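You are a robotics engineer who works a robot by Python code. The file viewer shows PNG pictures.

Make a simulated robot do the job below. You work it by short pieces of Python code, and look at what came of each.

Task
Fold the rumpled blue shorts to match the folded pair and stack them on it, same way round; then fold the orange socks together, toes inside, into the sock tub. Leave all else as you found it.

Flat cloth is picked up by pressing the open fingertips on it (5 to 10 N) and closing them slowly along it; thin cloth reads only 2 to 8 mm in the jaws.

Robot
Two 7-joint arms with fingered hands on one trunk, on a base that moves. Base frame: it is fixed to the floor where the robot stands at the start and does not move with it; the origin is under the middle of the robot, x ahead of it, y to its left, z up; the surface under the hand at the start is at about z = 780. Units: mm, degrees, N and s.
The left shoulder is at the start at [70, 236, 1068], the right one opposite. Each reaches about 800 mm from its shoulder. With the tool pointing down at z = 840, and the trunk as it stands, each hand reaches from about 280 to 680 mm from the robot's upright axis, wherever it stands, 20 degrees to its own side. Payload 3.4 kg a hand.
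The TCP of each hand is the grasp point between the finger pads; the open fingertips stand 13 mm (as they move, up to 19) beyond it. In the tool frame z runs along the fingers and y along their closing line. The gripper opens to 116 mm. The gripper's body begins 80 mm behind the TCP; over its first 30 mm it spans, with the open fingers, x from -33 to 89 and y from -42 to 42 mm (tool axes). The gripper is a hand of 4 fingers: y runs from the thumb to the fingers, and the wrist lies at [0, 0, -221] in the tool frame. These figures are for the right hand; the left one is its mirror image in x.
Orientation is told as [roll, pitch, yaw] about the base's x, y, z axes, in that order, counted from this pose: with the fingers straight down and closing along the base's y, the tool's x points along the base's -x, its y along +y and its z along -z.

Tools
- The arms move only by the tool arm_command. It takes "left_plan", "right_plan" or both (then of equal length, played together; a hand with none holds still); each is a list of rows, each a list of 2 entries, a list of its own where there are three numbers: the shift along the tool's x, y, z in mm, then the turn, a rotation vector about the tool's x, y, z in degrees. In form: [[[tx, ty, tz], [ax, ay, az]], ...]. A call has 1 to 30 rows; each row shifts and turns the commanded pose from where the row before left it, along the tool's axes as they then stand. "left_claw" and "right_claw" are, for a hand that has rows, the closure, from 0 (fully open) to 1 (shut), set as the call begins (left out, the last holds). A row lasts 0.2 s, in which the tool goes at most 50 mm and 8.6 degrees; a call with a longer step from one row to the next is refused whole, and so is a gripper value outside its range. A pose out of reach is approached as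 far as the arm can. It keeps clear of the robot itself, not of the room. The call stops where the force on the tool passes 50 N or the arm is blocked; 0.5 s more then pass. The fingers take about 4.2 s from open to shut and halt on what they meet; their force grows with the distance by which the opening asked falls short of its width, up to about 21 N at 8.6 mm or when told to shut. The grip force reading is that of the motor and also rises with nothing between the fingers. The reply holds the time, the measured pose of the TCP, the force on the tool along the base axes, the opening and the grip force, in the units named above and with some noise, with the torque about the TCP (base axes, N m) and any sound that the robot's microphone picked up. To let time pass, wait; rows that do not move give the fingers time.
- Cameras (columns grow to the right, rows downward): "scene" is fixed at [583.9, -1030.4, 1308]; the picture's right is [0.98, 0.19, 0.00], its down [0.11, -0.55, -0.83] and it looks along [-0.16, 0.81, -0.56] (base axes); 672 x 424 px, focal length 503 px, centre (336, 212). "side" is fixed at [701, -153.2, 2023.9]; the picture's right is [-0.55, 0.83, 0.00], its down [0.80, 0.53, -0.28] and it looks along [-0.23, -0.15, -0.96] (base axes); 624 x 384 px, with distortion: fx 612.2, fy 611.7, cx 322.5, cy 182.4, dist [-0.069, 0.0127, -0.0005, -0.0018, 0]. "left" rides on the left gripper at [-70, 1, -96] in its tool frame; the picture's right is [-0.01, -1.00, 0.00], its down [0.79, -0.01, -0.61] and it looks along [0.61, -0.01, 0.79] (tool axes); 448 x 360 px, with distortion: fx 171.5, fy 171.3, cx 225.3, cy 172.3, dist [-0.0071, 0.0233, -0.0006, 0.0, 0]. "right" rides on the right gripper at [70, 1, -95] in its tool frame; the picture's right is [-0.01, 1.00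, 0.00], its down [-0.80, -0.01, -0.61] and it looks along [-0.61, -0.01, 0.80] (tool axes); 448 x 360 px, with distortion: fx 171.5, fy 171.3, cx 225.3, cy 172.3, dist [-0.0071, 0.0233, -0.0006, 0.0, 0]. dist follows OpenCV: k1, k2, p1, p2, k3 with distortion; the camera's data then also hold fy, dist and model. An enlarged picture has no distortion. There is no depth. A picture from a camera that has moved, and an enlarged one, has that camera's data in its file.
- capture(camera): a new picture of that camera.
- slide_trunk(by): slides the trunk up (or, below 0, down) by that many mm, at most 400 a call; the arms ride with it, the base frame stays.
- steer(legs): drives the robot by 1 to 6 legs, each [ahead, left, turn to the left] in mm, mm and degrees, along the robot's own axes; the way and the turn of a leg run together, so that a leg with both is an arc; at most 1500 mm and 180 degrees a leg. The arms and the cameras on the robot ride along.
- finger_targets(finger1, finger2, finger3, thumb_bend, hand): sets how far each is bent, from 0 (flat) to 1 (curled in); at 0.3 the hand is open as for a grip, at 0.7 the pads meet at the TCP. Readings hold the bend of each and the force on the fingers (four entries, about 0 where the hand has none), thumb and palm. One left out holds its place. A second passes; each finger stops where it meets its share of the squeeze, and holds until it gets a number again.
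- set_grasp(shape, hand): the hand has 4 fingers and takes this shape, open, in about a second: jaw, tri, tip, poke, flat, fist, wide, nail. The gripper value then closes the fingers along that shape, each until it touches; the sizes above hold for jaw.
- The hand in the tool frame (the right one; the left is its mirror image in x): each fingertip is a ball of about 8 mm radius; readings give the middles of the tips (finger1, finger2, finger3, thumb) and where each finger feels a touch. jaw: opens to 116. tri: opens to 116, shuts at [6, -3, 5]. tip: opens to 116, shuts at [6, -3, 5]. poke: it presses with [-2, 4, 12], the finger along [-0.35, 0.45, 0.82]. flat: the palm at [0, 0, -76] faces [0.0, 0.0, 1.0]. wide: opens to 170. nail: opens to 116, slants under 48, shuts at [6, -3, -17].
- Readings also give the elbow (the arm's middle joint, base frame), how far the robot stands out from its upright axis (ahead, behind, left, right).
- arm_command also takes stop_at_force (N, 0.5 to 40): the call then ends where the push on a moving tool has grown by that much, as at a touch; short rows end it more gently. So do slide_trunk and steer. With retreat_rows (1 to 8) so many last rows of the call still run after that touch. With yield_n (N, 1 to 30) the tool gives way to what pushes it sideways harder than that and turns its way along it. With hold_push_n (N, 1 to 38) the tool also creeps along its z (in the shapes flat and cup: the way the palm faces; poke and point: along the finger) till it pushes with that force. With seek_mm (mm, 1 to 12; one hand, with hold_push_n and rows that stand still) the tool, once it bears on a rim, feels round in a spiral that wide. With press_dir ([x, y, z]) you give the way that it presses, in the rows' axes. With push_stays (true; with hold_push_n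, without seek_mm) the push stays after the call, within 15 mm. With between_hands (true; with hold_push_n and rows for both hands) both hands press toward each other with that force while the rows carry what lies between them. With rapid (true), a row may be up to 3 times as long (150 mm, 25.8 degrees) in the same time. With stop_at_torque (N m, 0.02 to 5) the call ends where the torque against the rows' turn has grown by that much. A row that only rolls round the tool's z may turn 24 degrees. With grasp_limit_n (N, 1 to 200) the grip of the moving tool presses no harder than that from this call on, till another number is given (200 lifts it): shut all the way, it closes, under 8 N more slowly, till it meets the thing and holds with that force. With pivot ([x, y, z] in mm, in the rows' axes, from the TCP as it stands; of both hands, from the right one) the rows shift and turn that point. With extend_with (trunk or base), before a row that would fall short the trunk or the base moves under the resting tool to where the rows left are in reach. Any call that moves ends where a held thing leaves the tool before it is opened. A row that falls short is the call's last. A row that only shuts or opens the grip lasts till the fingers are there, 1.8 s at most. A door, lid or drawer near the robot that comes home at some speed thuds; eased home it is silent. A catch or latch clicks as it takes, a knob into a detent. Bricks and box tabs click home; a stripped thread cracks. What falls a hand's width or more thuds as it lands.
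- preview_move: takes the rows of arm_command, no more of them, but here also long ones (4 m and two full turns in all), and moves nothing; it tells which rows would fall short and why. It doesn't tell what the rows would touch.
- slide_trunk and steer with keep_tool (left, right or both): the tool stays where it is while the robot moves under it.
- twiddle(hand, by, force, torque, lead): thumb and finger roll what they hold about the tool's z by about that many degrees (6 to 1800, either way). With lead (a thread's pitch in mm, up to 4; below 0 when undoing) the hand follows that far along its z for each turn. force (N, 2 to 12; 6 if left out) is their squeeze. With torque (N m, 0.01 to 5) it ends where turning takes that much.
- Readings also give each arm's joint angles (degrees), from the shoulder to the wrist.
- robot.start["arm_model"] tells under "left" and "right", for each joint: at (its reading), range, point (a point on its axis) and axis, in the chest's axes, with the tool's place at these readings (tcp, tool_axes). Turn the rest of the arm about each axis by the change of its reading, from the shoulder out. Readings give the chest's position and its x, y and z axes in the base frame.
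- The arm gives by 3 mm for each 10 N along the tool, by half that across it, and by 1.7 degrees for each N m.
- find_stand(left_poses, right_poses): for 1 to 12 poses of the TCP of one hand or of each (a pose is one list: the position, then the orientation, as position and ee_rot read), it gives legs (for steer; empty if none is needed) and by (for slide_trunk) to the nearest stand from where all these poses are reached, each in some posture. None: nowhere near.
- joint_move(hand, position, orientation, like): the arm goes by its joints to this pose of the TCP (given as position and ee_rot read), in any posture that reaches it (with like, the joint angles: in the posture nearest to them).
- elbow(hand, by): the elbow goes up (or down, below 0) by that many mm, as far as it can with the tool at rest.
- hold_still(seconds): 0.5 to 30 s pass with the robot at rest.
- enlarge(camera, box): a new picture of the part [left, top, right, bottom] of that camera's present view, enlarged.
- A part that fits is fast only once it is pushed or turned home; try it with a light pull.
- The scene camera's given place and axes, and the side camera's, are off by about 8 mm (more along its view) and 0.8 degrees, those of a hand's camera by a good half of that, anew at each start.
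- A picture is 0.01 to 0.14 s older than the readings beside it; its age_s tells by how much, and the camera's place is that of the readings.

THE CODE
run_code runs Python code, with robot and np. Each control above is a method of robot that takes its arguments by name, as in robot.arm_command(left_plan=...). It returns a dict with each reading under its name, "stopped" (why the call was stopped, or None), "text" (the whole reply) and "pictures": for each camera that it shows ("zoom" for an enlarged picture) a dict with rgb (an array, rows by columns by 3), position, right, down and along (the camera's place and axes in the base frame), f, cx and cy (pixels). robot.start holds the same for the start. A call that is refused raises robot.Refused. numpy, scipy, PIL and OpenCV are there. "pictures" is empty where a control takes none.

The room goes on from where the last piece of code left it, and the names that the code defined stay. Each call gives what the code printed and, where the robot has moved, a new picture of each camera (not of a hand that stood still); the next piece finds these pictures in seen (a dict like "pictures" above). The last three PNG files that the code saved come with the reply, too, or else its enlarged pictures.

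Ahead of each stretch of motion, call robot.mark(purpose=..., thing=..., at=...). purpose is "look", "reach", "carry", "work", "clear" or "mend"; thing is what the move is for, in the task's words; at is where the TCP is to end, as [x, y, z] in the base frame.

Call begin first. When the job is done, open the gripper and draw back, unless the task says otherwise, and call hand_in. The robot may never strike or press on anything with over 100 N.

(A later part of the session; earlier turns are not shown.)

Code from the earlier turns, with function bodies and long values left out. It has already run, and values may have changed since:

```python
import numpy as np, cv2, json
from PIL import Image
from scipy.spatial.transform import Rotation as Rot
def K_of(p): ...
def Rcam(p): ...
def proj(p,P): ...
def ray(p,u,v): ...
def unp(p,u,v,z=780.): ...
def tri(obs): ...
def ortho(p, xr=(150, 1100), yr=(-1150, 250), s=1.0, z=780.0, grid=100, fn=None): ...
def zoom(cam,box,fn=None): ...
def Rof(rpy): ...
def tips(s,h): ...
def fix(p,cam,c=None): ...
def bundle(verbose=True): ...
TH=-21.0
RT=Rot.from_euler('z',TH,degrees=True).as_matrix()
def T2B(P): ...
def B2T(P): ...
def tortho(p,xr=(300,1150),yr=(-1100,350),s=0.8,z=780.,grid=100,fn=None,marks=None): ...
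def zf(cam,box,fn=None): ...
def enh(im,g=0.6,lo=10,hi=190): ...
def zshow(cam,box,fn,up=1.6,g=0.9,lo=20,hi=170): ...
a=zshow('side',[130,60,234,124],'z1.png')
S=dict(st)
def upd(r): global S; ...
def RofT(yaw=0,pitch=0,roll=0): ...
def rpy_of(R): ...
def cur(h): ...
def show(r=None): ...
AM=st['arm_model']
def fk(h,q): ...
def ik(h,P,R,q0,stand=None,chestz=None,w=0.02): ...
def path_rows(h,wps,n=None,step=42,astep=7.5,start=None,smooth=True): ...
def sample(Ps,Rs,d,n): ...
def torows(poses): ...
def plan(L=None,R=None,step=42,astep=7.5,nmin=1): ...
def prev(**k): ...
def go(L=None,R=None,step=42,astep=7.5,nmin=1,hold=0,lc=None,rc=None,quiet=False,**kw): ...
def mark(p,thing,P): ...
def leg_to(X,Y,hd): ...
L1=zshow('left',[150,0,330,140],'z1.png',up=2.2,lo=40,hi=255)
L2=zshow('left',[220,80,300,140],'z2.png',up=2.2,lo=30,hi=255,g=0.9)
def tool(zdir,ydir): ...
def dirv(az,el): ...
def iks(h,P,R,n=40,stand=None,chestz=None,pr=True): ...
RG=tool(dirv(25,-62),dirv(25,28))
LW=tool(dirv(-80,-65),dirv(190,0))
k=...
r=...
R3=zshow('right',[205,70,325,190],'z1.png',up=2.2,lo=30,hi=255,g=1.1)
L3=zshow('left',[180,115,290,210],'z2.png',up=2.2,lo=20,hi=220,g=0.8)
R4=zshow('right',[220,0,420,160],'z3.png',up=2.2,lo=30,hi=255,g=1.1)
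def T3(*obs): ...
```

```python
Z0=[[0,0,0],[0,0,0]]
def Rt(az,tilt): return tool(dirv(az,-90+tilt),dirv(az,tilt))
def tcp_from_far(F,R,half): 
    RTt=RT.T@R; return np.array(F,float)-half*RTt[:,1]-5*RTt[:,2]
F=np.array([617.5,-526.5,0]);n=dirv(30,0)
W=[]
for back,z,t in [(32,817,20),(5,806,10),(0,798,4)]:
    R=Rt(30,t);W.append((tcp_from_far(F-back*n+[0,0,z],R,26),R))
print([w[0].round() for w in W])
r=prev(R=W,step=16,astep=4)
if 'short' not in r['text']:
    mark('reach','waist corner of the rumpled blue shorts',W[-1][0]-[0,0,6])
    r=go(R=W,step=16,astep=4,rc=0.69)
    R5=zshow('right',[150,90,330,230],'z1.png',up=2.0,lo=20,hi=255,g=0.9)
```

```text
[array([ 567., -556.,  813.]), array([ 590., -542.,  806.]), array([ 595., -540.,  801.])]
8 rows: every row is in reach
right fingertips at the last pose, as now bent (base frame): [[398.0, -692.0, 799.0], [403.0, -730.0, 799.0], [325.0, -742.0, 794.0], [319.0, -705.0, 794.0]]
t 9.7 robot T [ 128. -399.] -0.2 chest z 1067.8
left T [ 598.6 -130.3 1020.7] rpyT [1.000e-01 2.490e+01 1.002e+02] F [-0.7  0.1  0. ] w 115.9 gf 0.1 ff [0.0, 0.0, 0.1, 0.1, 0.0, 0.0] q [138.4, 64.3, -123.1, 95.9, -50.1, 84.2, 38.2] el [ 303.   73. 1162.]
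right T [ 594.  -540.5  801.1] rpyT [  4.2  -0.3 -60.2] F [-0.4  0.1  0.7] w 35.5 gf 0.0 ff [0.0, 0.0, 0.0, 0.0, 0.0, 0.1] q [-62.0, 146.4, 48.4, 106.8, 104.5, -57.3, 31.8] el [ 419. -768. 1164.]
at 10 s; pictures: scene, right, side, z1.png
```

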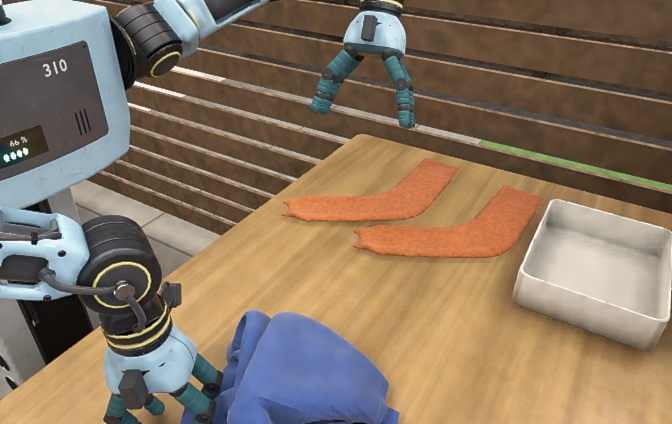

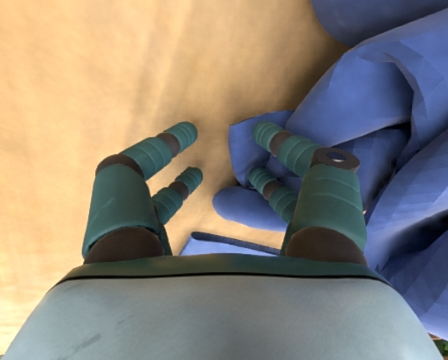

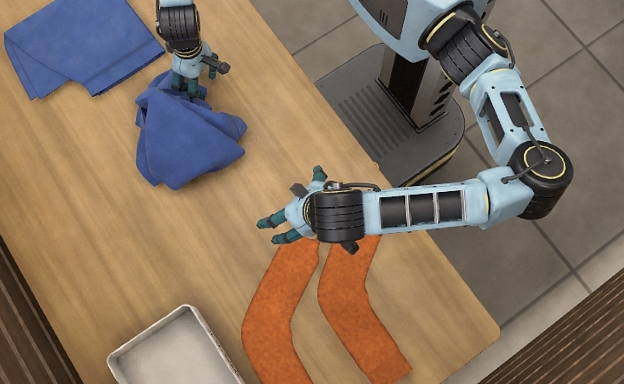

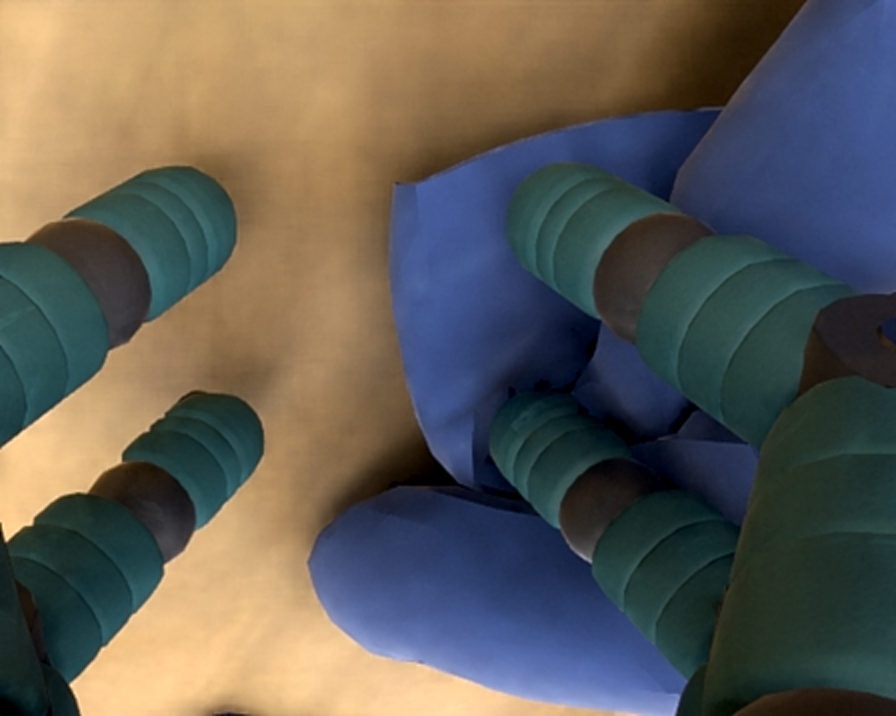

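```python
mark('work','pinch the waist corner of the shorts',[594,-540,792])
r=upd(robot.arm_command(right_plan=[Z0]*5,hold_push_n=7));show(r);print(r['text'][-400:])
```

```text
t 11.3 robot T [ 128. -399.] -0.2 chest z 1067.8
left T [ 598.4 -130.2 1020.7] rpyT [1.000e-01 2.490e+01 1.002e+02] F [-0.6 -0.1  0.1] w 115.9 gf 0.0 ff [0.0, 0.0, 0.0, 0.1, 0.0, 0.0] q [138.4, 64.3, -123.1, 95.9, -50.1, 84.2, 38.2] el [ 303.   73. 1162.]
right T [ 594.5 -540.1  796.3] rpyT [  4.1  -0.2 -60.1] F [-0.7 -0.4  3.9] w 35.1 gf 0.1 ff [0.0, 0.0, 0.0, 0.1, 2.0, 0.0] q [-62.7, 146.8, 48.2, 106.4, 104.2, -56.7, 31.8] el [ 421. -766. 1161.]
6.8, 48.2, 106.4, 104.2, -56.7, 31.8]
right_elbow: [118.0, -866.0, 1161.0]
right joints allow a turn about the tool's z of: [140.0, -200.0]
trunk travel left (down, up): [-575.0, 365.0]
robot x, y, heading: [-23.9, -418.5, -21.2]
stands out: [550.0, 260.0, 540.0, 440.0]
chest position: [-20.5, -418.2, 1067.8]
chest axes: [[0.9337, -0.358, -0.0021], [0.358, 0.9337, -0.0007], [0.0022, -0.0001, 1.0]]
at 11 s; pictures: scene, right, side
```

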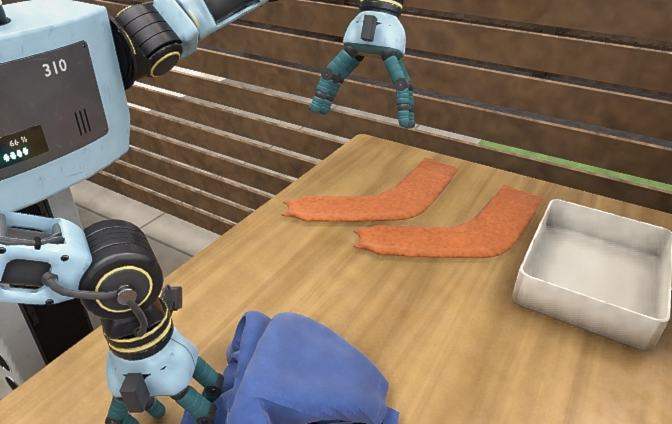

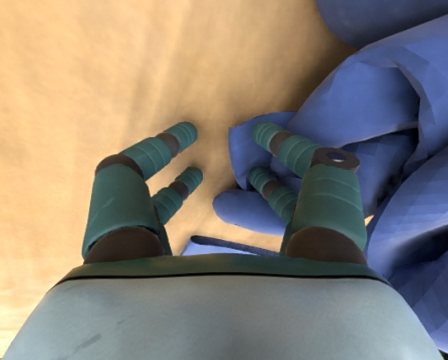

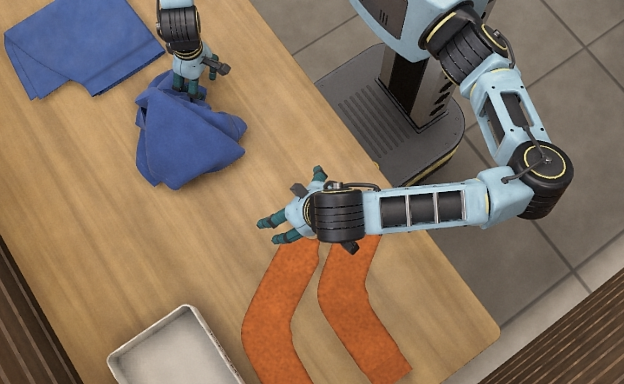

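```python
print(S['right_fingertips'],B2T(tips(S,'right')).round(1))
rows=[[[0,0,0.6],[1.5,0,0]],[[0,0,0.6],[1.5,0,0]]]
p,R=cur('right');print(rpy_of(RT.T@R@Rot.from_rotvec(np.radians([3,0,0])).as_matrix()))
print(robot.preview_move(right_plan=rows)['text'])
```

```text
[[18.9, 25.4, 4.9], [-18.9, 26.2, 5.3], [-18.9, -25.7, 4.8], [19.8, -25.3, 5.5]] [[ 607.3 -511.   793.2]
 [ 626.9 -543.3  793. ]
 [ 582.  -569.2  789.7]
 [ 563.1 -535.4  788.9]]
[  1.1  -0.2 -60.1]
every row is in reach
right fingertips at the last pose, as now bent (base frame): [[384.0, -695.0, 789.0], [390.0, -732.0, 789.0], [339.0, -740.0, 788.0], [333.0, -702.0, 788.0]]
at 11 s; pictures: scene, side
```

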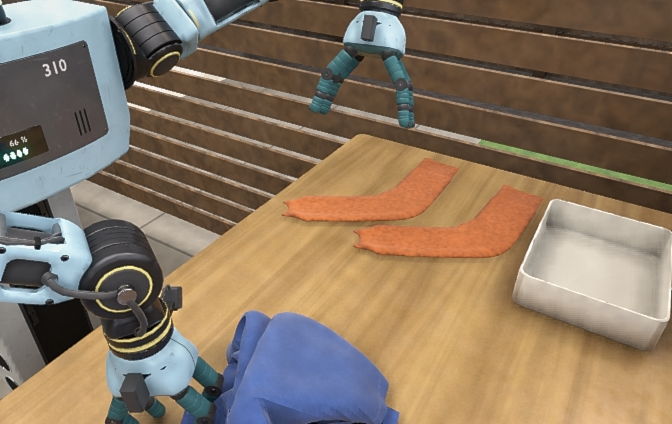

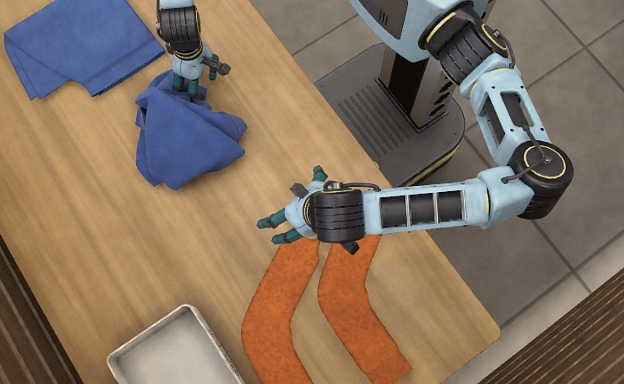

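```python
r=upd(robot.arm_command(right_plan=[[[0,0,0.3],[1.5,0,0]]]*2+[Z0]*2,hold_push_n=8));show(r)
r=upd(robot.arm_command(right_plan=[Z0]*8,hold_push_n=7,right_claw=1.0));show(r);print(r['text'][:300])
R5=zshow('right',[150,90,330,230],'z1.png',up=2.0,lo=20,hi=255,g=0.9)
```

```text
t 12.2 robot T [ 128. -399.] -0.2 chest z 1067.8
left T [ 598.3 -129.9 1020.7] rpyT [1.000e-01 2.490e+01 1.002e+02] F [-0.4  0.1 -0.1] w 115.9 gf 0.0 ff [0.1, 0.0, 0.1, 0.0, 0.1, 0.1] q [138.4, 64.3, -123.1, 95.9, -50.1, 84.2, 38.2] el [ 303.   73. 1162.]
right T [ 594.4 -540.4  795.8] rpyT [  1.8   0.  -60. ] F [-0.3  0.6  6. ] w 34.9 gf 0.1 ff [0.0, 0.0, 0.1, 0.0, 0.1, 0.0] q [-64.2, 147.5, 49.7, 104.0, 106.0, -59.6, 29.9] el [ 425. -763. 1157.]
t 15.8 robot T [ 128. -399.] -0.2 chest z 1067.8
left T [ 598.4 -130.  1020.8] rpyT [1.000e-01 2.490e+01 1.002e+02] F [-0.6 -0.3  0.2] w 115.9 gf 0.2 ff [0.1, 0.1, 0.1, 0.1, 0.0, 0.0] q [138.4, 64.3, -123.1, 95.9, -50.1, 84.2, 38.2] el [ 303.   73. 1162.]
right T [ 593.9 -540.8  796.9] rpyT [  1.5  -0.3 -59.9] F [1.2 0.3 7.2] w 0.0 gf 21.2 ff [0.1, 0.0, 0.1, 0.0, 0.1, 0.0] q [-64.1, 147.6, 49.8, 104.0, 106.1, -60.1, 29.9] el [ 425. -762. 1157.]
clock: 15.8
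left_position: [512.1, -335.8, 1020.8]
left_ee_rot: [0.1, 24.9, 79.2]
left_ft_force: [-0.7, -0.1, 0.2]
left_mean force: [-0.44, 0.05, 0.11]
left_wrist_torque: [-0.01, -0.14, 0.03]
left_gripper_width: 115.9
left_grip_force: 0.2
left_shape: jaw
left_bend: [0.3, 0.3, 0.3, 0.3]
left_finger f
at 16 s; pictures: scene, right, side, z1.png
```

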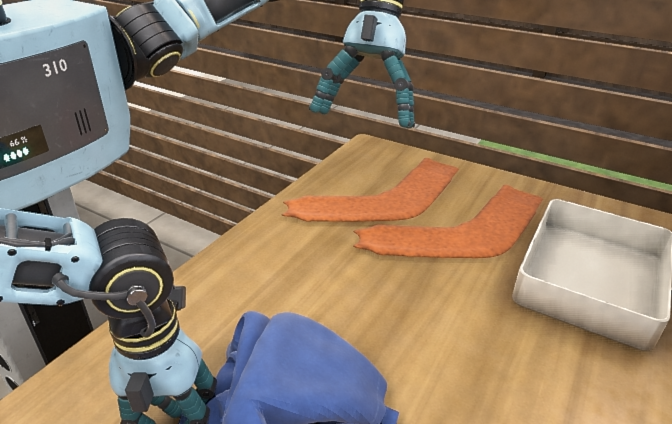

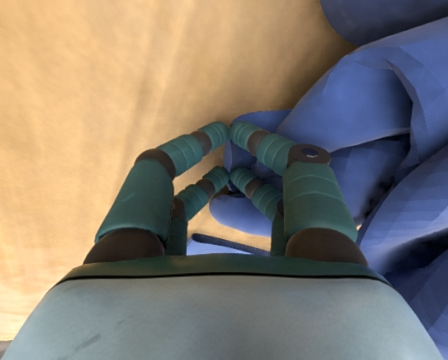

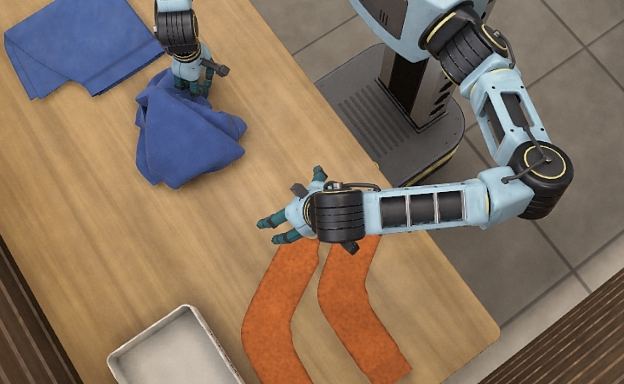

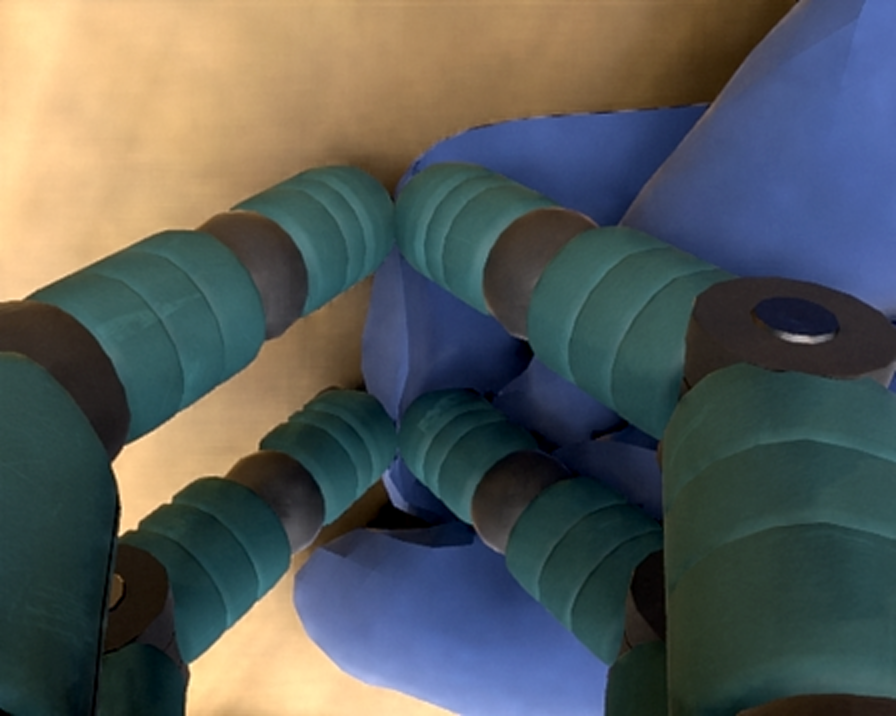

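```python
mark('carry','lift the waist corner of the shorts',[580,-545,830])
r=go(R=[([580,-546,830],Rt(30,8))],step=12)
R5=zshow('right',[150,90,330,230],'z1.png',up=2.0,lo=20,hi=255,g=0.9)
```

```text
t 17.1 robot T [ 128. -399.] -0.2 chest z 1067.8
left T [ 598.1 -129.9 1020.8] rpyT [1.000e-01 2.490e+01 1.002e+02] F [-0.  -0.5 -0.3] w 115.9 gf 0.2 ff [0.1, 0.1, 0.0, 0.1, 0.0, 0.0] q [138.4, 64.5, -123.1, 96.0, -50.1, 84.3, 38.2] el [ 302.   74. 1162.]
right T [ 579.7 -546.3  826.8] rpyT [  7.4   0.2 -60.2] F [ 0.4 -0.  -0.6] w 0.0 gf 20.6 ff [0.0, 0.0, 0.0, 0.0, 0.0, 0.1] q [-57.2, 140.5, 48.8, 114.3, 102.2, -57.5, 34.2] el [ 398. -792. 1174.]
at 17 s; pictures: scene, right, side, z1.png
```

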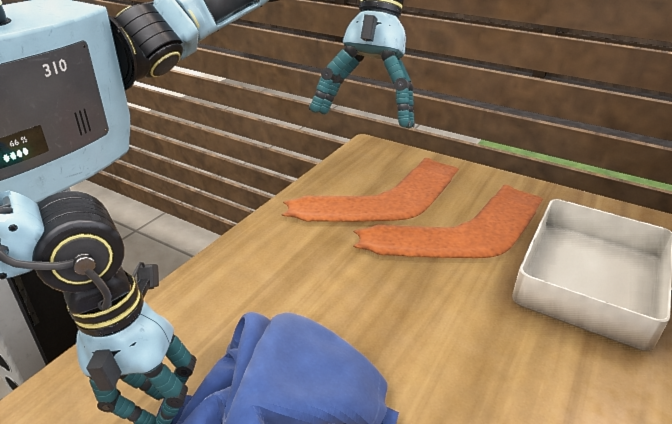

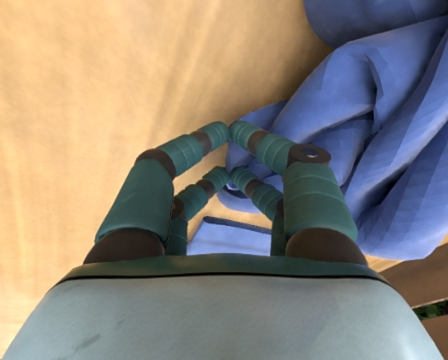

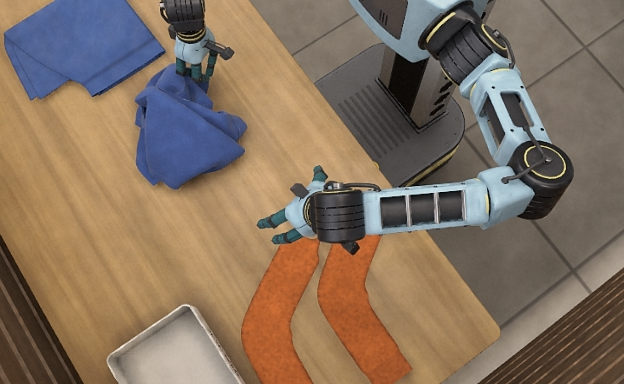

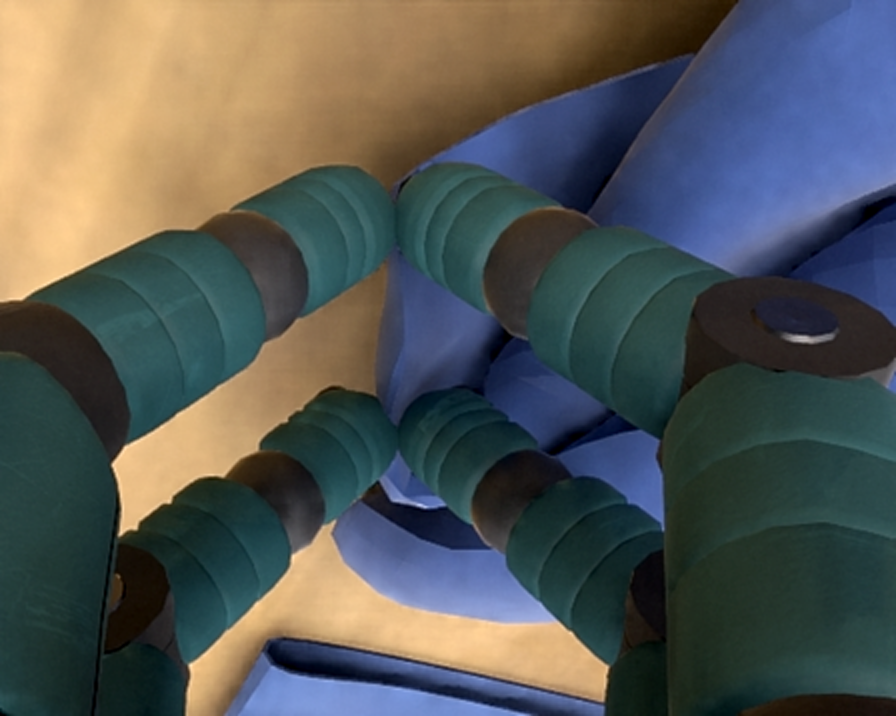

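```python
k=dict(R=[([565,-520,900],Rt(32,14)),([580,-470,1000],Rt(40,25)),([600,-440,1130],Rt(50,40))],step=24)
r=prev(**k)
if 'short' not in r['text']:
    mark('carry','lift the shorts by the waist corner',[600,-440,1130])
    r=go(**k)
```

```text
14 rows: every row is in reach
right fingertips at the last pose, as now bent (base frame): [[403.0, -604.0, 1134.0], [421.0, -637.0, 1134.0], [411.0, -643.0, 1125.0], [392.0, -611.0, 1124.0]]
t 20.5 robot T [ 128. -399.] -0.2 chest z 1068.3
left T [ 598.5 -129.8 1020.6] rpyT [1.000e-01 2.490e+01 1.002e+02] F [-0.1 -0.6  0. ] w 115.9 gf 0.1 ff [0.1, 0.1, 0.1, 0.1, 0.0, 0.0] q [138.4, 64.5, -123.1, 96.0, -50.1, 84.2, 38.1] el [ 302.   74. 1162.]
right T [ 599.9 -440.  1130.4] rpyT [ 39.9   0.1 -40.1] F [ 1.1 -0.9 -2.1] w 0.0 gf 21.6 ff [0.0, 0.1, 0.0, 0.0, 0.1, 0.0] q [-40.7, 137.1, 75.8, 105.8, 120.7, -61.0, 13.6] el [ 347. -801. 1230.]
at 21 s; pictures: scene, right, side
```

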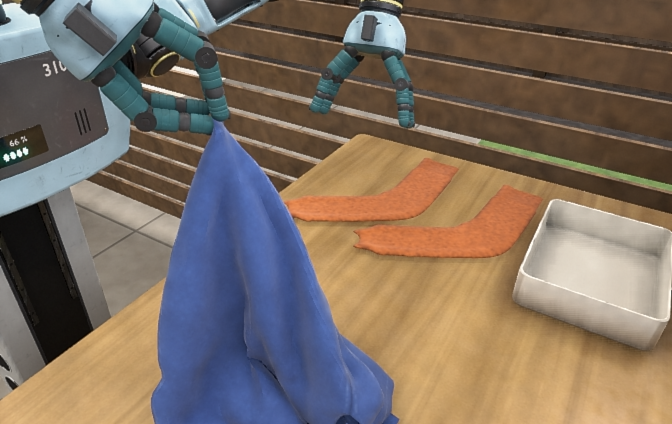

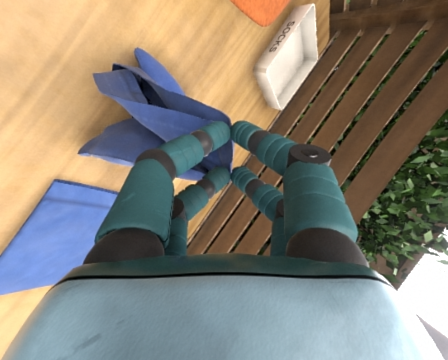

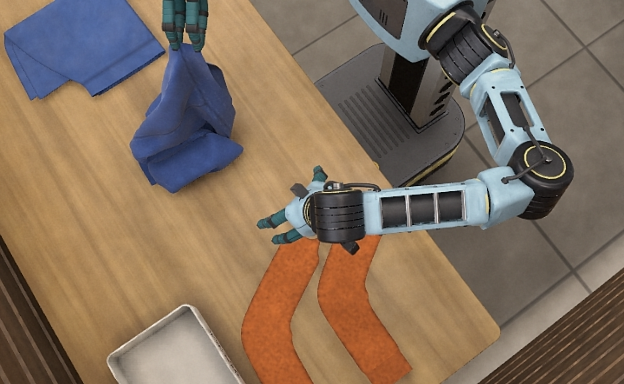

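```python
k=dict(R=[([625,-415,1300],Rt(58,60)),([640,-400,1490],Rt(62,78))],step=26)
r=prev(**k)
if 'short' not in r['text']:
    mark('carry','lift the shorts by the waist corner',[640,-400,1490])
    r=go(**k,hold=3)
```

```text
15 rows: right hand would fall short: row 9, 10, 11, 12, 13, 14, 15 (row 9: joint 2 at its end (1 is at the shoulder); short by 3.0 mm and 0.0 degrees; another posture of the arm reaches the last pose; with extend_with the robot looks for a place from which the rows are in reach)
right fingertips at the last pose, as now bent (base frame): [[445.0, -583.0, 1500.0], [469.0, -612.0, 1502.0], [467.0, -615.0, 1486.0], [443.0, -587.0, 1486.0]]
at 21 s; pictures: scene, side
```

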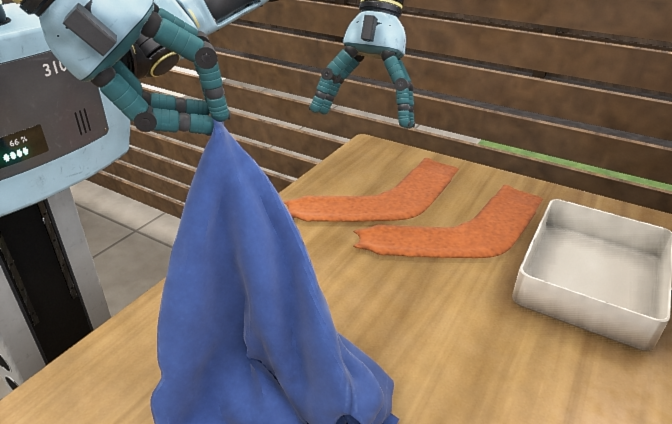

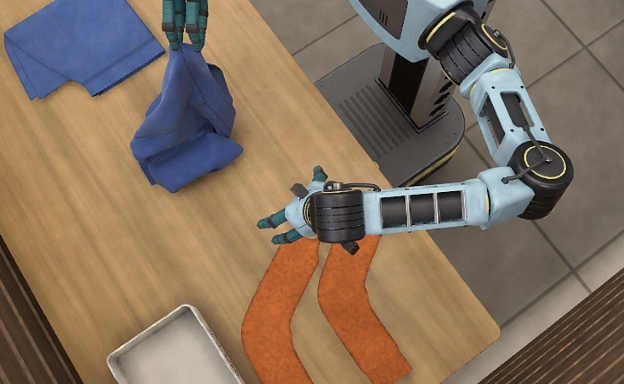

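```python
def fkT(h,q,stand=None,chestz=None):
    if stand is None: c=np.array(S['chest position']);C=np.array(S['chest axes']).T
    else: c=T2B([stand[0],stand[1],1068]);C=Rot.from_euler('z',TH+stand[2],degrees=True).as_matrix()
    if chestz: c=c.copy();c[2]=chestz
    p,R,pts=fk(h,q);return B2T(C@p+c),C@R,[B2T(C@x+c) for x in pts]
q0=np.array(S['right_joint angles'])
for cz,P,R in [(1400,[620,-420,1500],Rt(55,60)),(1400,[620,-420,1500],Rt(50,45))]:
    sol=iks('right',P,R,n=40,chestz=cz,pr=False)
    for m,q,el in sol[:10]:
        tr=np.array([fkT('right',q0+(q-q0)*t,chestz=cz)[0] for t in np.linspace(0,1,11)])
        print(round(m),q.round(),el.round(),'min',tr.min(0).round(),'max',tr.max(0).round())
    print()
```

```text
34 [104.  47. -66. 110.  97. -59.  15.] [ 395. -816. 1460.] min [ 598. -752. 1464.] max [ 661. -420. 1529.]
34 [110.  49. -74. 110. 101. -55.  15.] [ 384. -820. 1477.] min [ 598. -749. 1464.] max [ 661. -420. 1531.]
34 [122.  50. -88. 110. 109. -48.  12.] [ 365. -824. 1507.] min [ 598. -745. 1464.] max [ 659. -420. 1535.]
34 [127.  50. -94. 110. 112. -45.  11.] [ 356. -824. 1519.] min [ 598. -744. 1464.] max [ 658. -420. 1536.]
33 [ 79.  31. -35. 110.  79. -82.  15.] [ 441. -760. 1377.] min [ 598. -777. 1446.] max [ 668. -420. 1517.]
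30 [ 76.  28. -31. 110.  76. -85.  14.] [ 446. -748. 1367.] min [ 598. -783. 1439.] max [ 669. -420. 1516.]
21 [ 72.  19. -23. 110.  69. -94.  11.] [ 456. -712. 1343.] min [ 598. -798. 1419.] max [ 671. -420. 1516.]
20 [ 71.  18. -22. 110.  68. -95.  11.] [ 457. -706. 1340.] min [ 598. -800. 1416.] max [ 671. -420. 1516.]
17 [ 70.  14. -19. 110.  65. -98.   9.] [ 459. -691. 1333.] min [ 598. -807. 1408.] max [ 672. -420. 1516.]
16 [ 70.  14. -19. 110.  65. -99.   9.] [ 459. -690. 1332.] min [ 598. -807. 1407.] max [ 673. -420. 1516.]

45 [125.  40. -85.  99. 110. -68.  16.] [ 385. -784. 1534.] min [ 598. -769. 1464.] max [ 660. -420. 1536.]
38 [111.  37. -68.  99. 100. -77.  19.] [ 413. -776. 1495.] min [ 598. -777. 1464.] max [ 662. -420. 1532.]
36 [109.  36. -66.  99.  98. -79.  19.] [ 418. -773. 1489.] min [ 598. -778. 1464.] max [ 662. -420. 1531.]
35 [135.  39. -98.  99. 118. -61.  13.] [ 364. -784. 1560.] min [ 598. -764. 1464.] max [ 657. -420. 1537.]
12 [ 103.   34.  -58.   99.  -87.   84. -160.] [ 430. -764. 1471.] min [ 598. -803. 1464.] max [ 693. -420. 1759.]
12 [ 107.   36.  -63.   99.  -84.   81. -160.] [ 422. -770. 1483.] min [ 598. -807. 1464.] max [ 693. -420. 1756.]
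11 [ 110.   37.  -67.   99.  -81.   78. -161.] [ 416. -774. 1491.] min [ 598. -809. 1464.] max [ 693. -420. 1753.]
10 [  86.   19.  -34.   99. -106.  103. -162.] [ 464. -706. 1407.] min [ 576. -801. 1464.] max [ 686. -420. 1771.]
10 [  85.   17.  -31.   99.   72. -105.   17.] [ 466. -696. 1400.] min [ 598. -820. 1418.] max [ 674. -420. 1526.]
9 [  86.   18.  -33.   99. -107.  104. -163.] [ 465. -702. 1404.] min [ 575. -802. 1464.] max [ 686. -420. 1771.]
at 21 s; pictures: none, as the robot has not moved
```

```python
mark('carry','lift the shorts by the waist corner',[600,-440,1330])
r=upd(robot.slide_trunk(by=200,keep_tool='left'));show(r)
```

```text
t 24.9 robot T [ 128. -399.] -0.2 chest z 1266.7
left T [ 598.3 -130.  1019.9] rpyT [1.000e-01 2.490e+01 1.002e+02] F [-0.2 -0.6  0.5] w 115.9 gf 0.2 ff [0.0, 0.0, 0.1, 0.0, 0.1, 0.0] q [119.7, 67.9, -133.4, 103.6, -60.7, 57.8, 31.0] el [ 314.   83. 1310.]
right T [ 599.7 -440.6 1330.3] rpyT [ 40.    0.  -40.1] F [ 1.2  0.2 -2.5] w 0.0 gf 20.9 ff [0.0, 0.0, 0.0, 0.0, 0.0, 0.0] q [-41.2, 136.8, 76.7, 106.0, 120.2, -61.5, 14.0] el [ 347. -802. 1427.]
at 25 s; pictures: scene, right, side
```

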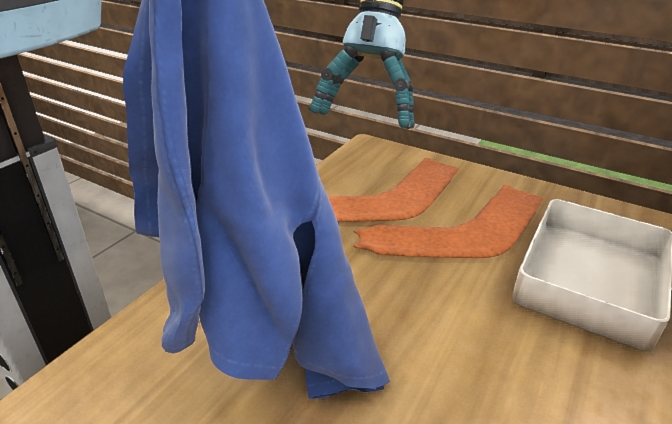

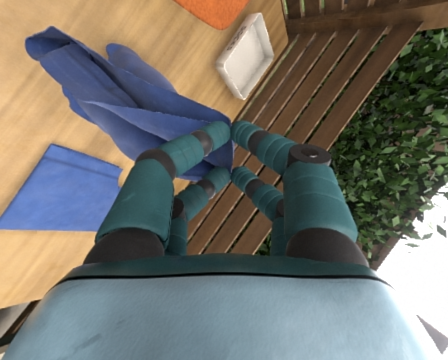

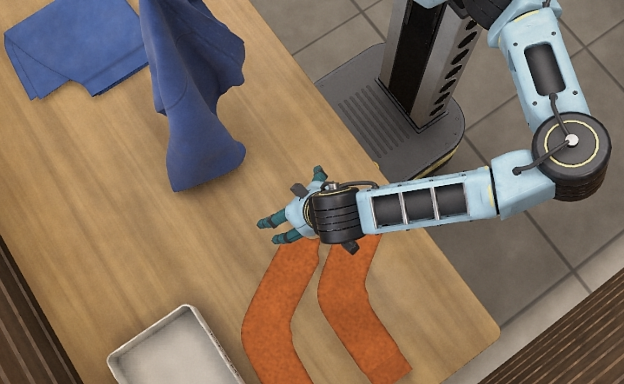

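```python
r=robot.capture(camera='left');PL=fix(r['pictures']['left'],'left');Image.fromarray(cv2.resize(PL['rgb'][::-1,::-1],None,fx=2,fy=2,interpolation=cv2.INTER_CUBIC)).save('z1.png')
C1=zshow('scene',[100,0,420,410],'z2.png',up=1.7,lo=20,hi=220)
S1=zshow('side',[120,0,280,200],'z3.png',up=1.8)
```

```text
at 31 s; pictures: z1.png, z2.png, z3.png
```

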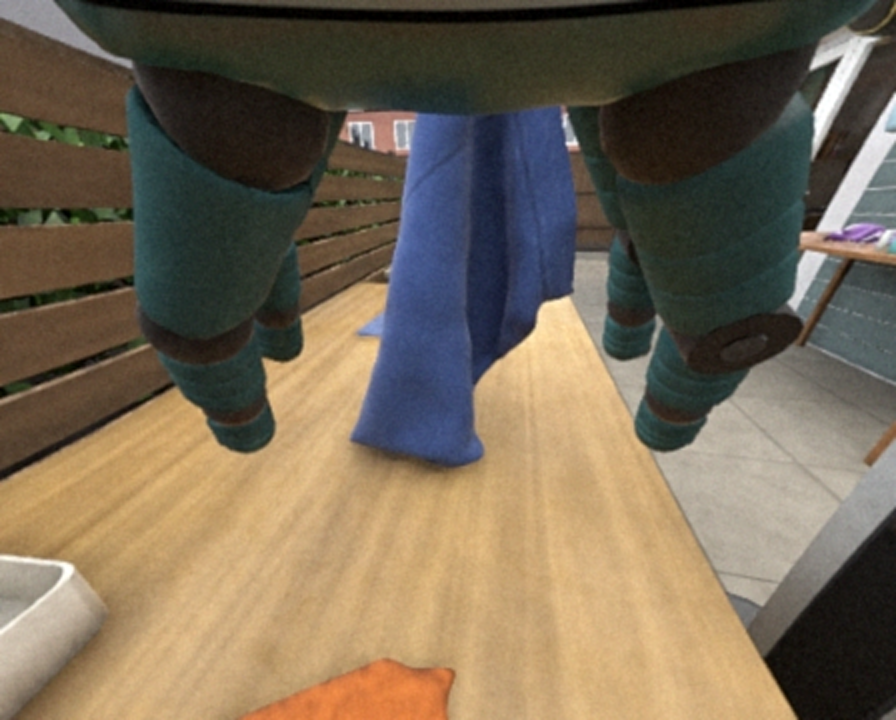

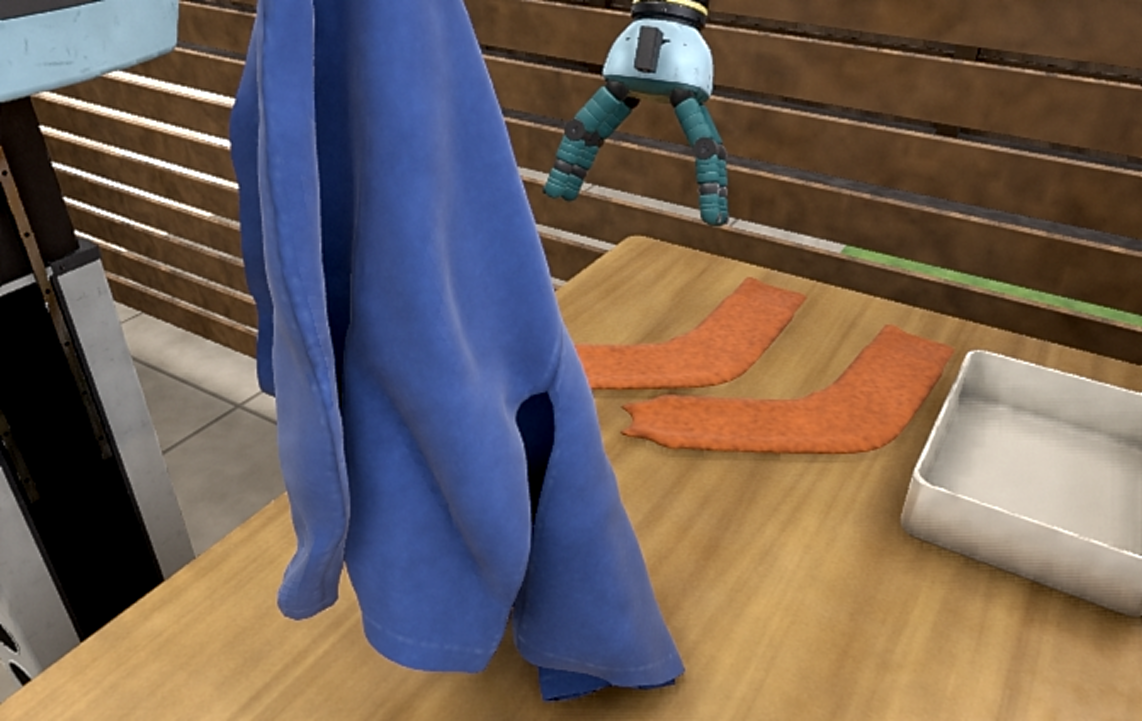

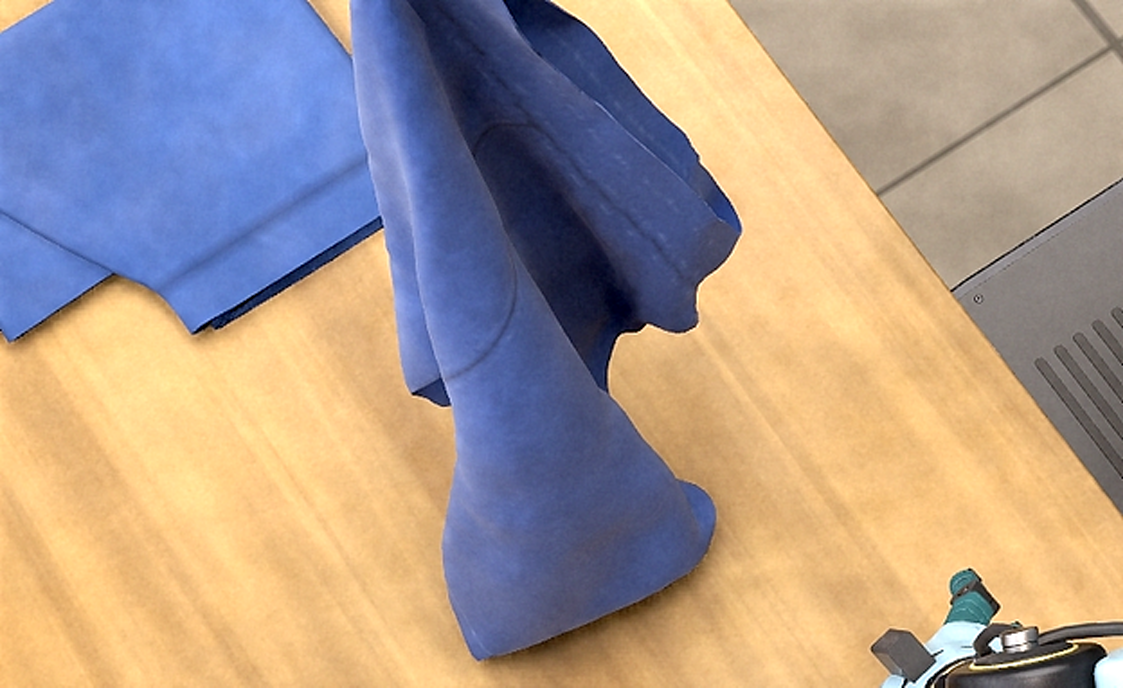

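```python
L4=zshow('left',[145,180,235,310],'z1.png',up=2.2,lo=10,hi=170,g=0.8)
S2=zshow('side',[180,10,260,100],'z2.png',up=1.8,lo=10,hi=150,g=0.8)
R6=zshow('right',[15,15,175,145],'z3.png',up=2.2,lo=20,hi=230,g=0.9)
```

```text
at 32 s; pictures: z1.png, z2.png, z3.png
```

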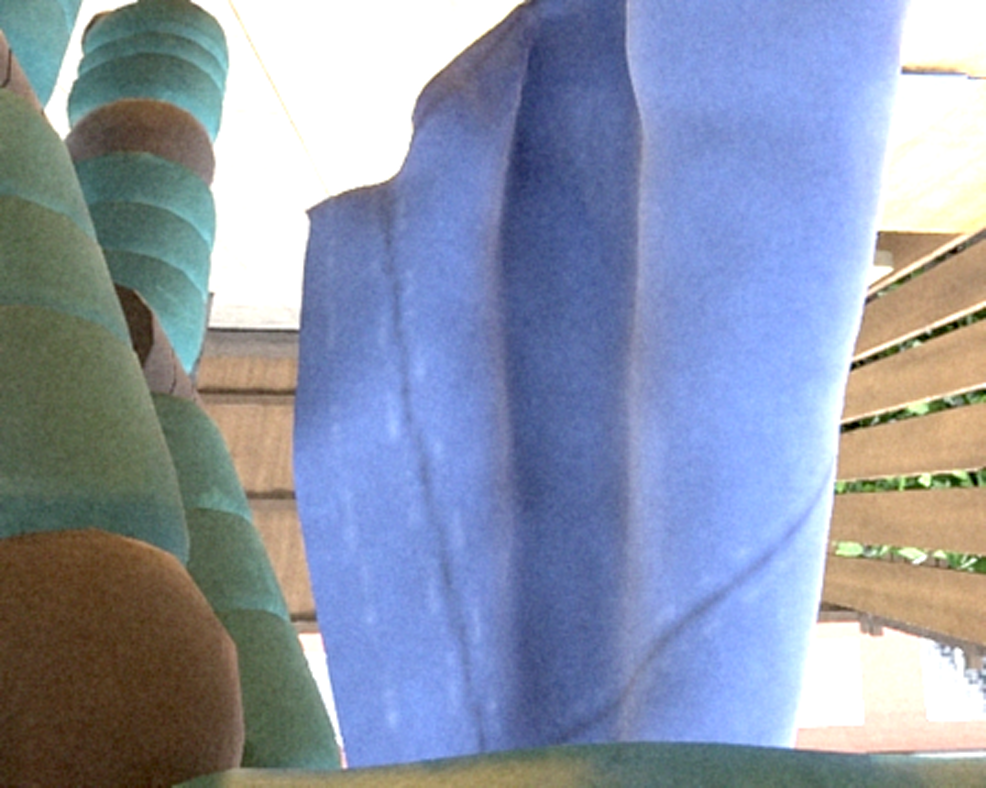

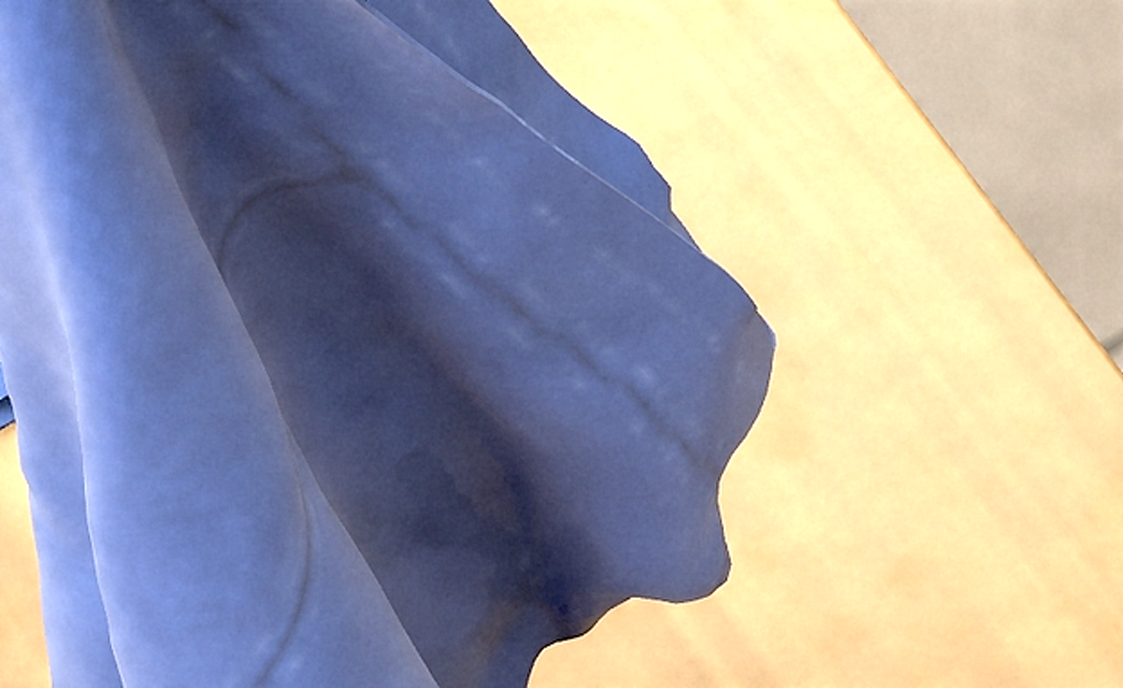

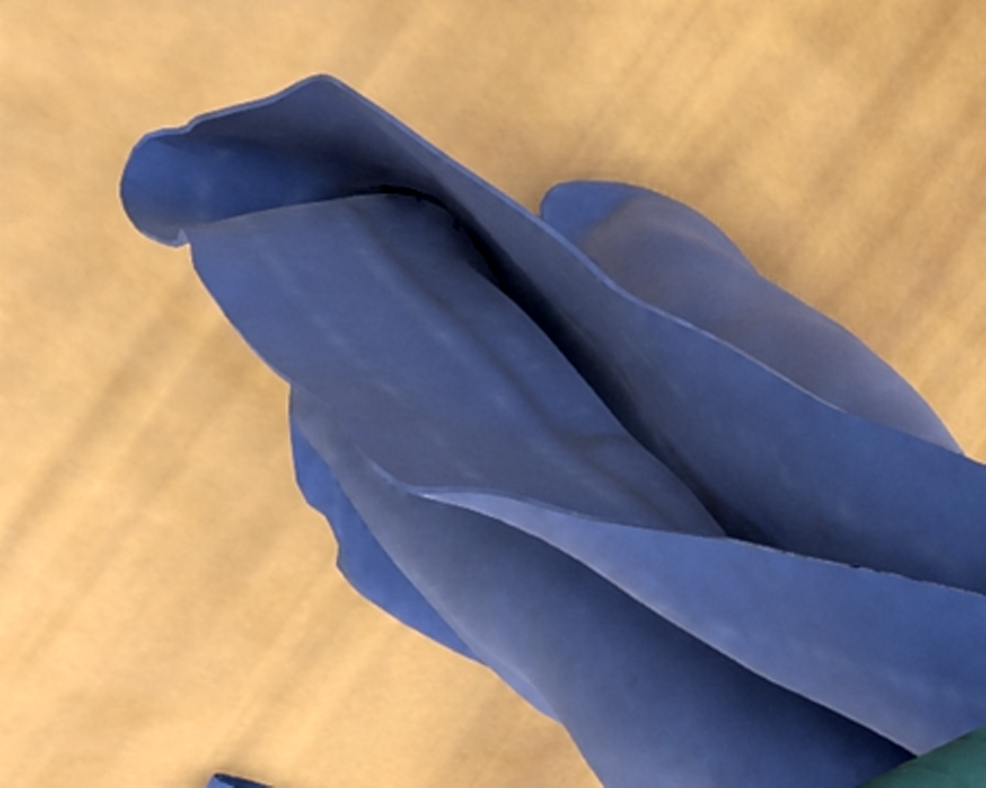

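```python
WC=T3((L4,308,210,2.2),(S2,775,342,1.8),(R6,128,165,2.2),(C1,262,390,1.7))
WC2=T3((L4,308,210,2.2),(S2,775,342,1.8))
WS=T3((L4,385,185,2.2),(S2,718,480,1.8))
CR=T3((C1,555,395,1.7),(S1,448,378,1.8))
print(np.linalg.norm(WC-B2T(cur('right')[0])))
```

```text
[ 502.4 -447.8  976.7] [[0.3, -1.2], [-4.9, -10.3], [1.5, -7.2], [1.6, 1.3]]
[ 503.9 -440.6  979.4] [[0.2, 0.0], [0.3, 0.1]]
[ 534.5 -419.1  974.1] [[1.9, -0.1], [2.8, -1.4]]
[ 695.  -408.9 1023.5] [[-3.3, -0.8], [-1.7, 3.0]]
366.8434175152851
at 32 s; pictures: none, as the robot has not moved
```

```python
def track(h,poses,q,stand,cz,n=6):
    out=[]
    for i,(P,R) in enumerate(poses):
        q,e,el=ik(h,P,R,q,stand,cz,w=0.05);out.append((q.copy(),e,el))
    return out
def inrobot(P,stand):
    a=np.radians(stand[2]);d=np.array(P[:2])-stand[:2];return np.array([d[0]*np.cos(a)+d[1]*np.sin(a),-d[0]*np.sin(a)+d[1]*np.cos(a),P[2]]).round()
def best(h,P,R,stand,cz,seed):
    o=[]
    rg=np.array(AM[h]['range'])
    for s in seed:
        q,e,el=ik(h,P,R,np.array(s,float),stand,cz,w=0.02);o.append((e>2,-np.min(np.minimum(q-rg[:,0],rg[:,1]-q)),q,e,el))
    o.sort(key=lambda t:t[:2]);return o[0][2:]
seedR=[[100,45,-80,90,100,-70,10],[60,40,-50,90,70,-70,10]]
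seedL=[[120,50,-110,90,-60,70,60],[70,40,-70,90,-80,70,60]]
for stand in [(95,-600,35),(95,-600,45)]:
    print('STAND',stand)
    for nm,h,P,R in [('grasp','left',[516,-431,1008],tool(dirv(10,-15),dirv(-80,0))),('grasp0','left',[516,-431,1008],tool(dirv(10,-15),dirv(100,0))),
      ('start','left',[490,-650,1290],tool(dirv(-30,-45),dirv(-90,0))),('mid','left',[460,-420,1060],tool(dirv(-40,-60),dirv(-90,0))),('end','left',[440,-180,800],tool(dirv(-50,-60),dirv(-90,0))),
      ('start','right',[850,-620,1290],Rt(10,55)),('mid','right',[825,-390,1060],Rt(20,50)),('end','right',[800,-150,800],Rt(30,45))]:
        q,e,el=best(h,P,R,stand,1200,seedL if h=='left' else seedR)
        pts=fkT(h,q,stand,1200)[2]
        print(nm,h,q.round(),round(e),'el',inrobot(el,stand),'wr',inrobot(pts[5],stand),'tcp',inrobot(P,stand))
r=robot.find_stand(left_poses=[list(T2B(P))+list(rpy_of(R)) for P,R in [([490,-650,1290],tool(dirv(-30,-45),dirv(-90,0))),([440,-180,800],tool(dirv(-50,-60),dirv(-90,0)))]],right_poses=[list(T2B(P))+list(rpy_of(R)) for P,R in [([850,-620,1290],Rt(10,55)),([800,-150,800],Rt(30,45))]])
print(r['text'])
```

```text
STAND (95, -600, 35)
grasp left [  94.    6. -119.  121.    3.  -85.   26.] 0 el [ 342.  240. 1207.] wr [ 248.  -13. 1065.] tcp [ 442. -103. 1008.]
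grasp0 left [ 121.  -14. -133.  121. -161.   79.   56.] 0 el [ 301.  151. 1317.] wr [ 248.  -13. 1065.] tcp [ 442. -103. 1008.]
start left [155.  -7. -97.  84. -44.  44. 140.] 0 el [ 185.  176. 1440.] wr [ 229. -125. 1447.] tcp [ 295. -268. 1290.]
mid left [ 81.  26. -72. 113. -98.  77. 137.] 0 el [ 323.  334. 1167.] wr [ 374.   45. 1252.] tcp [ 402.  -62. 1060.]
end left [ 56.  41. -77.  75. -85.  58.  74.] 0 el [ 258.  397. 1082.] wr [514. 256. 992.] tcp [524. 146. 800.]
start right [112.  64. -80.  88.  59. -82.  44.] 0 el [ 199. -468. 1261.] wr [ 443. -373. 1417.] tcp [ 607. -449. 1290.]
mid right [ 90.  37. -90.  77.  46. -64.  66.] 0 el [ 303. -375. 1202.] wr [ 555. -203. 1202.] tcp [ 718. -247. 1060.]
end right [ 64. -10. -77.  11.  28. -23.  55.] 102 el [ 309. -159. 1093.] wr [577. -75. 974.] tcp [836. -36. 800.]
STAND (95, -600, 45)
grasp left [  96.   -5. -119.  113.    4.  -76.   27.] 0 el [ 338.  191. 1216.] wr [ 242.  -55. 1065.] tcp [ 417. -178. 1008.]
grasp0 left [ 120.  -20. -128.  113. -161.   71.   51.] 6 el [ 292.  123. 1310.] wr [ 240.  -59. 1072.] tcp [ 417. -178. 1008.]
start left [153. -15. -91.  76. -41.  45. 132.] 0 el [ 186.  141. 1428.] wr [ 203. -163. 1447.] tcp [ 244. -315. 1290.]
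mid left [ 83.  13. -75. 103. -95.  75. 129.] 0 el [ 339.  273. 1176.] wr [ 376.  -20. 1252.] tcp [ 385. -131. 1060.]
end left [ 60.  22. -78.  59. -85.  63.  67.] 0 el [ 300.  316. 1075.] wr [551. 163. 992.] tcp [541.  53. 800.]
start right [111.  80. -74.  96.  57. -87.  41.] 0 el [ 133. -499. 1235.] wr [ 371. -444. 1417.] tcp [ 520. -548. 1290.]
mid right [ 88.  56. -88.  90.  44. -68.  68.] 0 el [ 245. -444. 1197.] wr [ 511. -296. 1202.] tcp [ 665. -368. 1060.]
end right [ 64.  -1. -71.  11.  26. -26.  55.] 66 el [ 317. -201. 1090.] wr [ 594. -164.  967.] tcp [ 817. -180.  800.]
legs: [[150.0, -150.0, 0.0], [0.0, 0.0, 60.0]]
by: -200.0
at 32 s; pictures: scene, side
```

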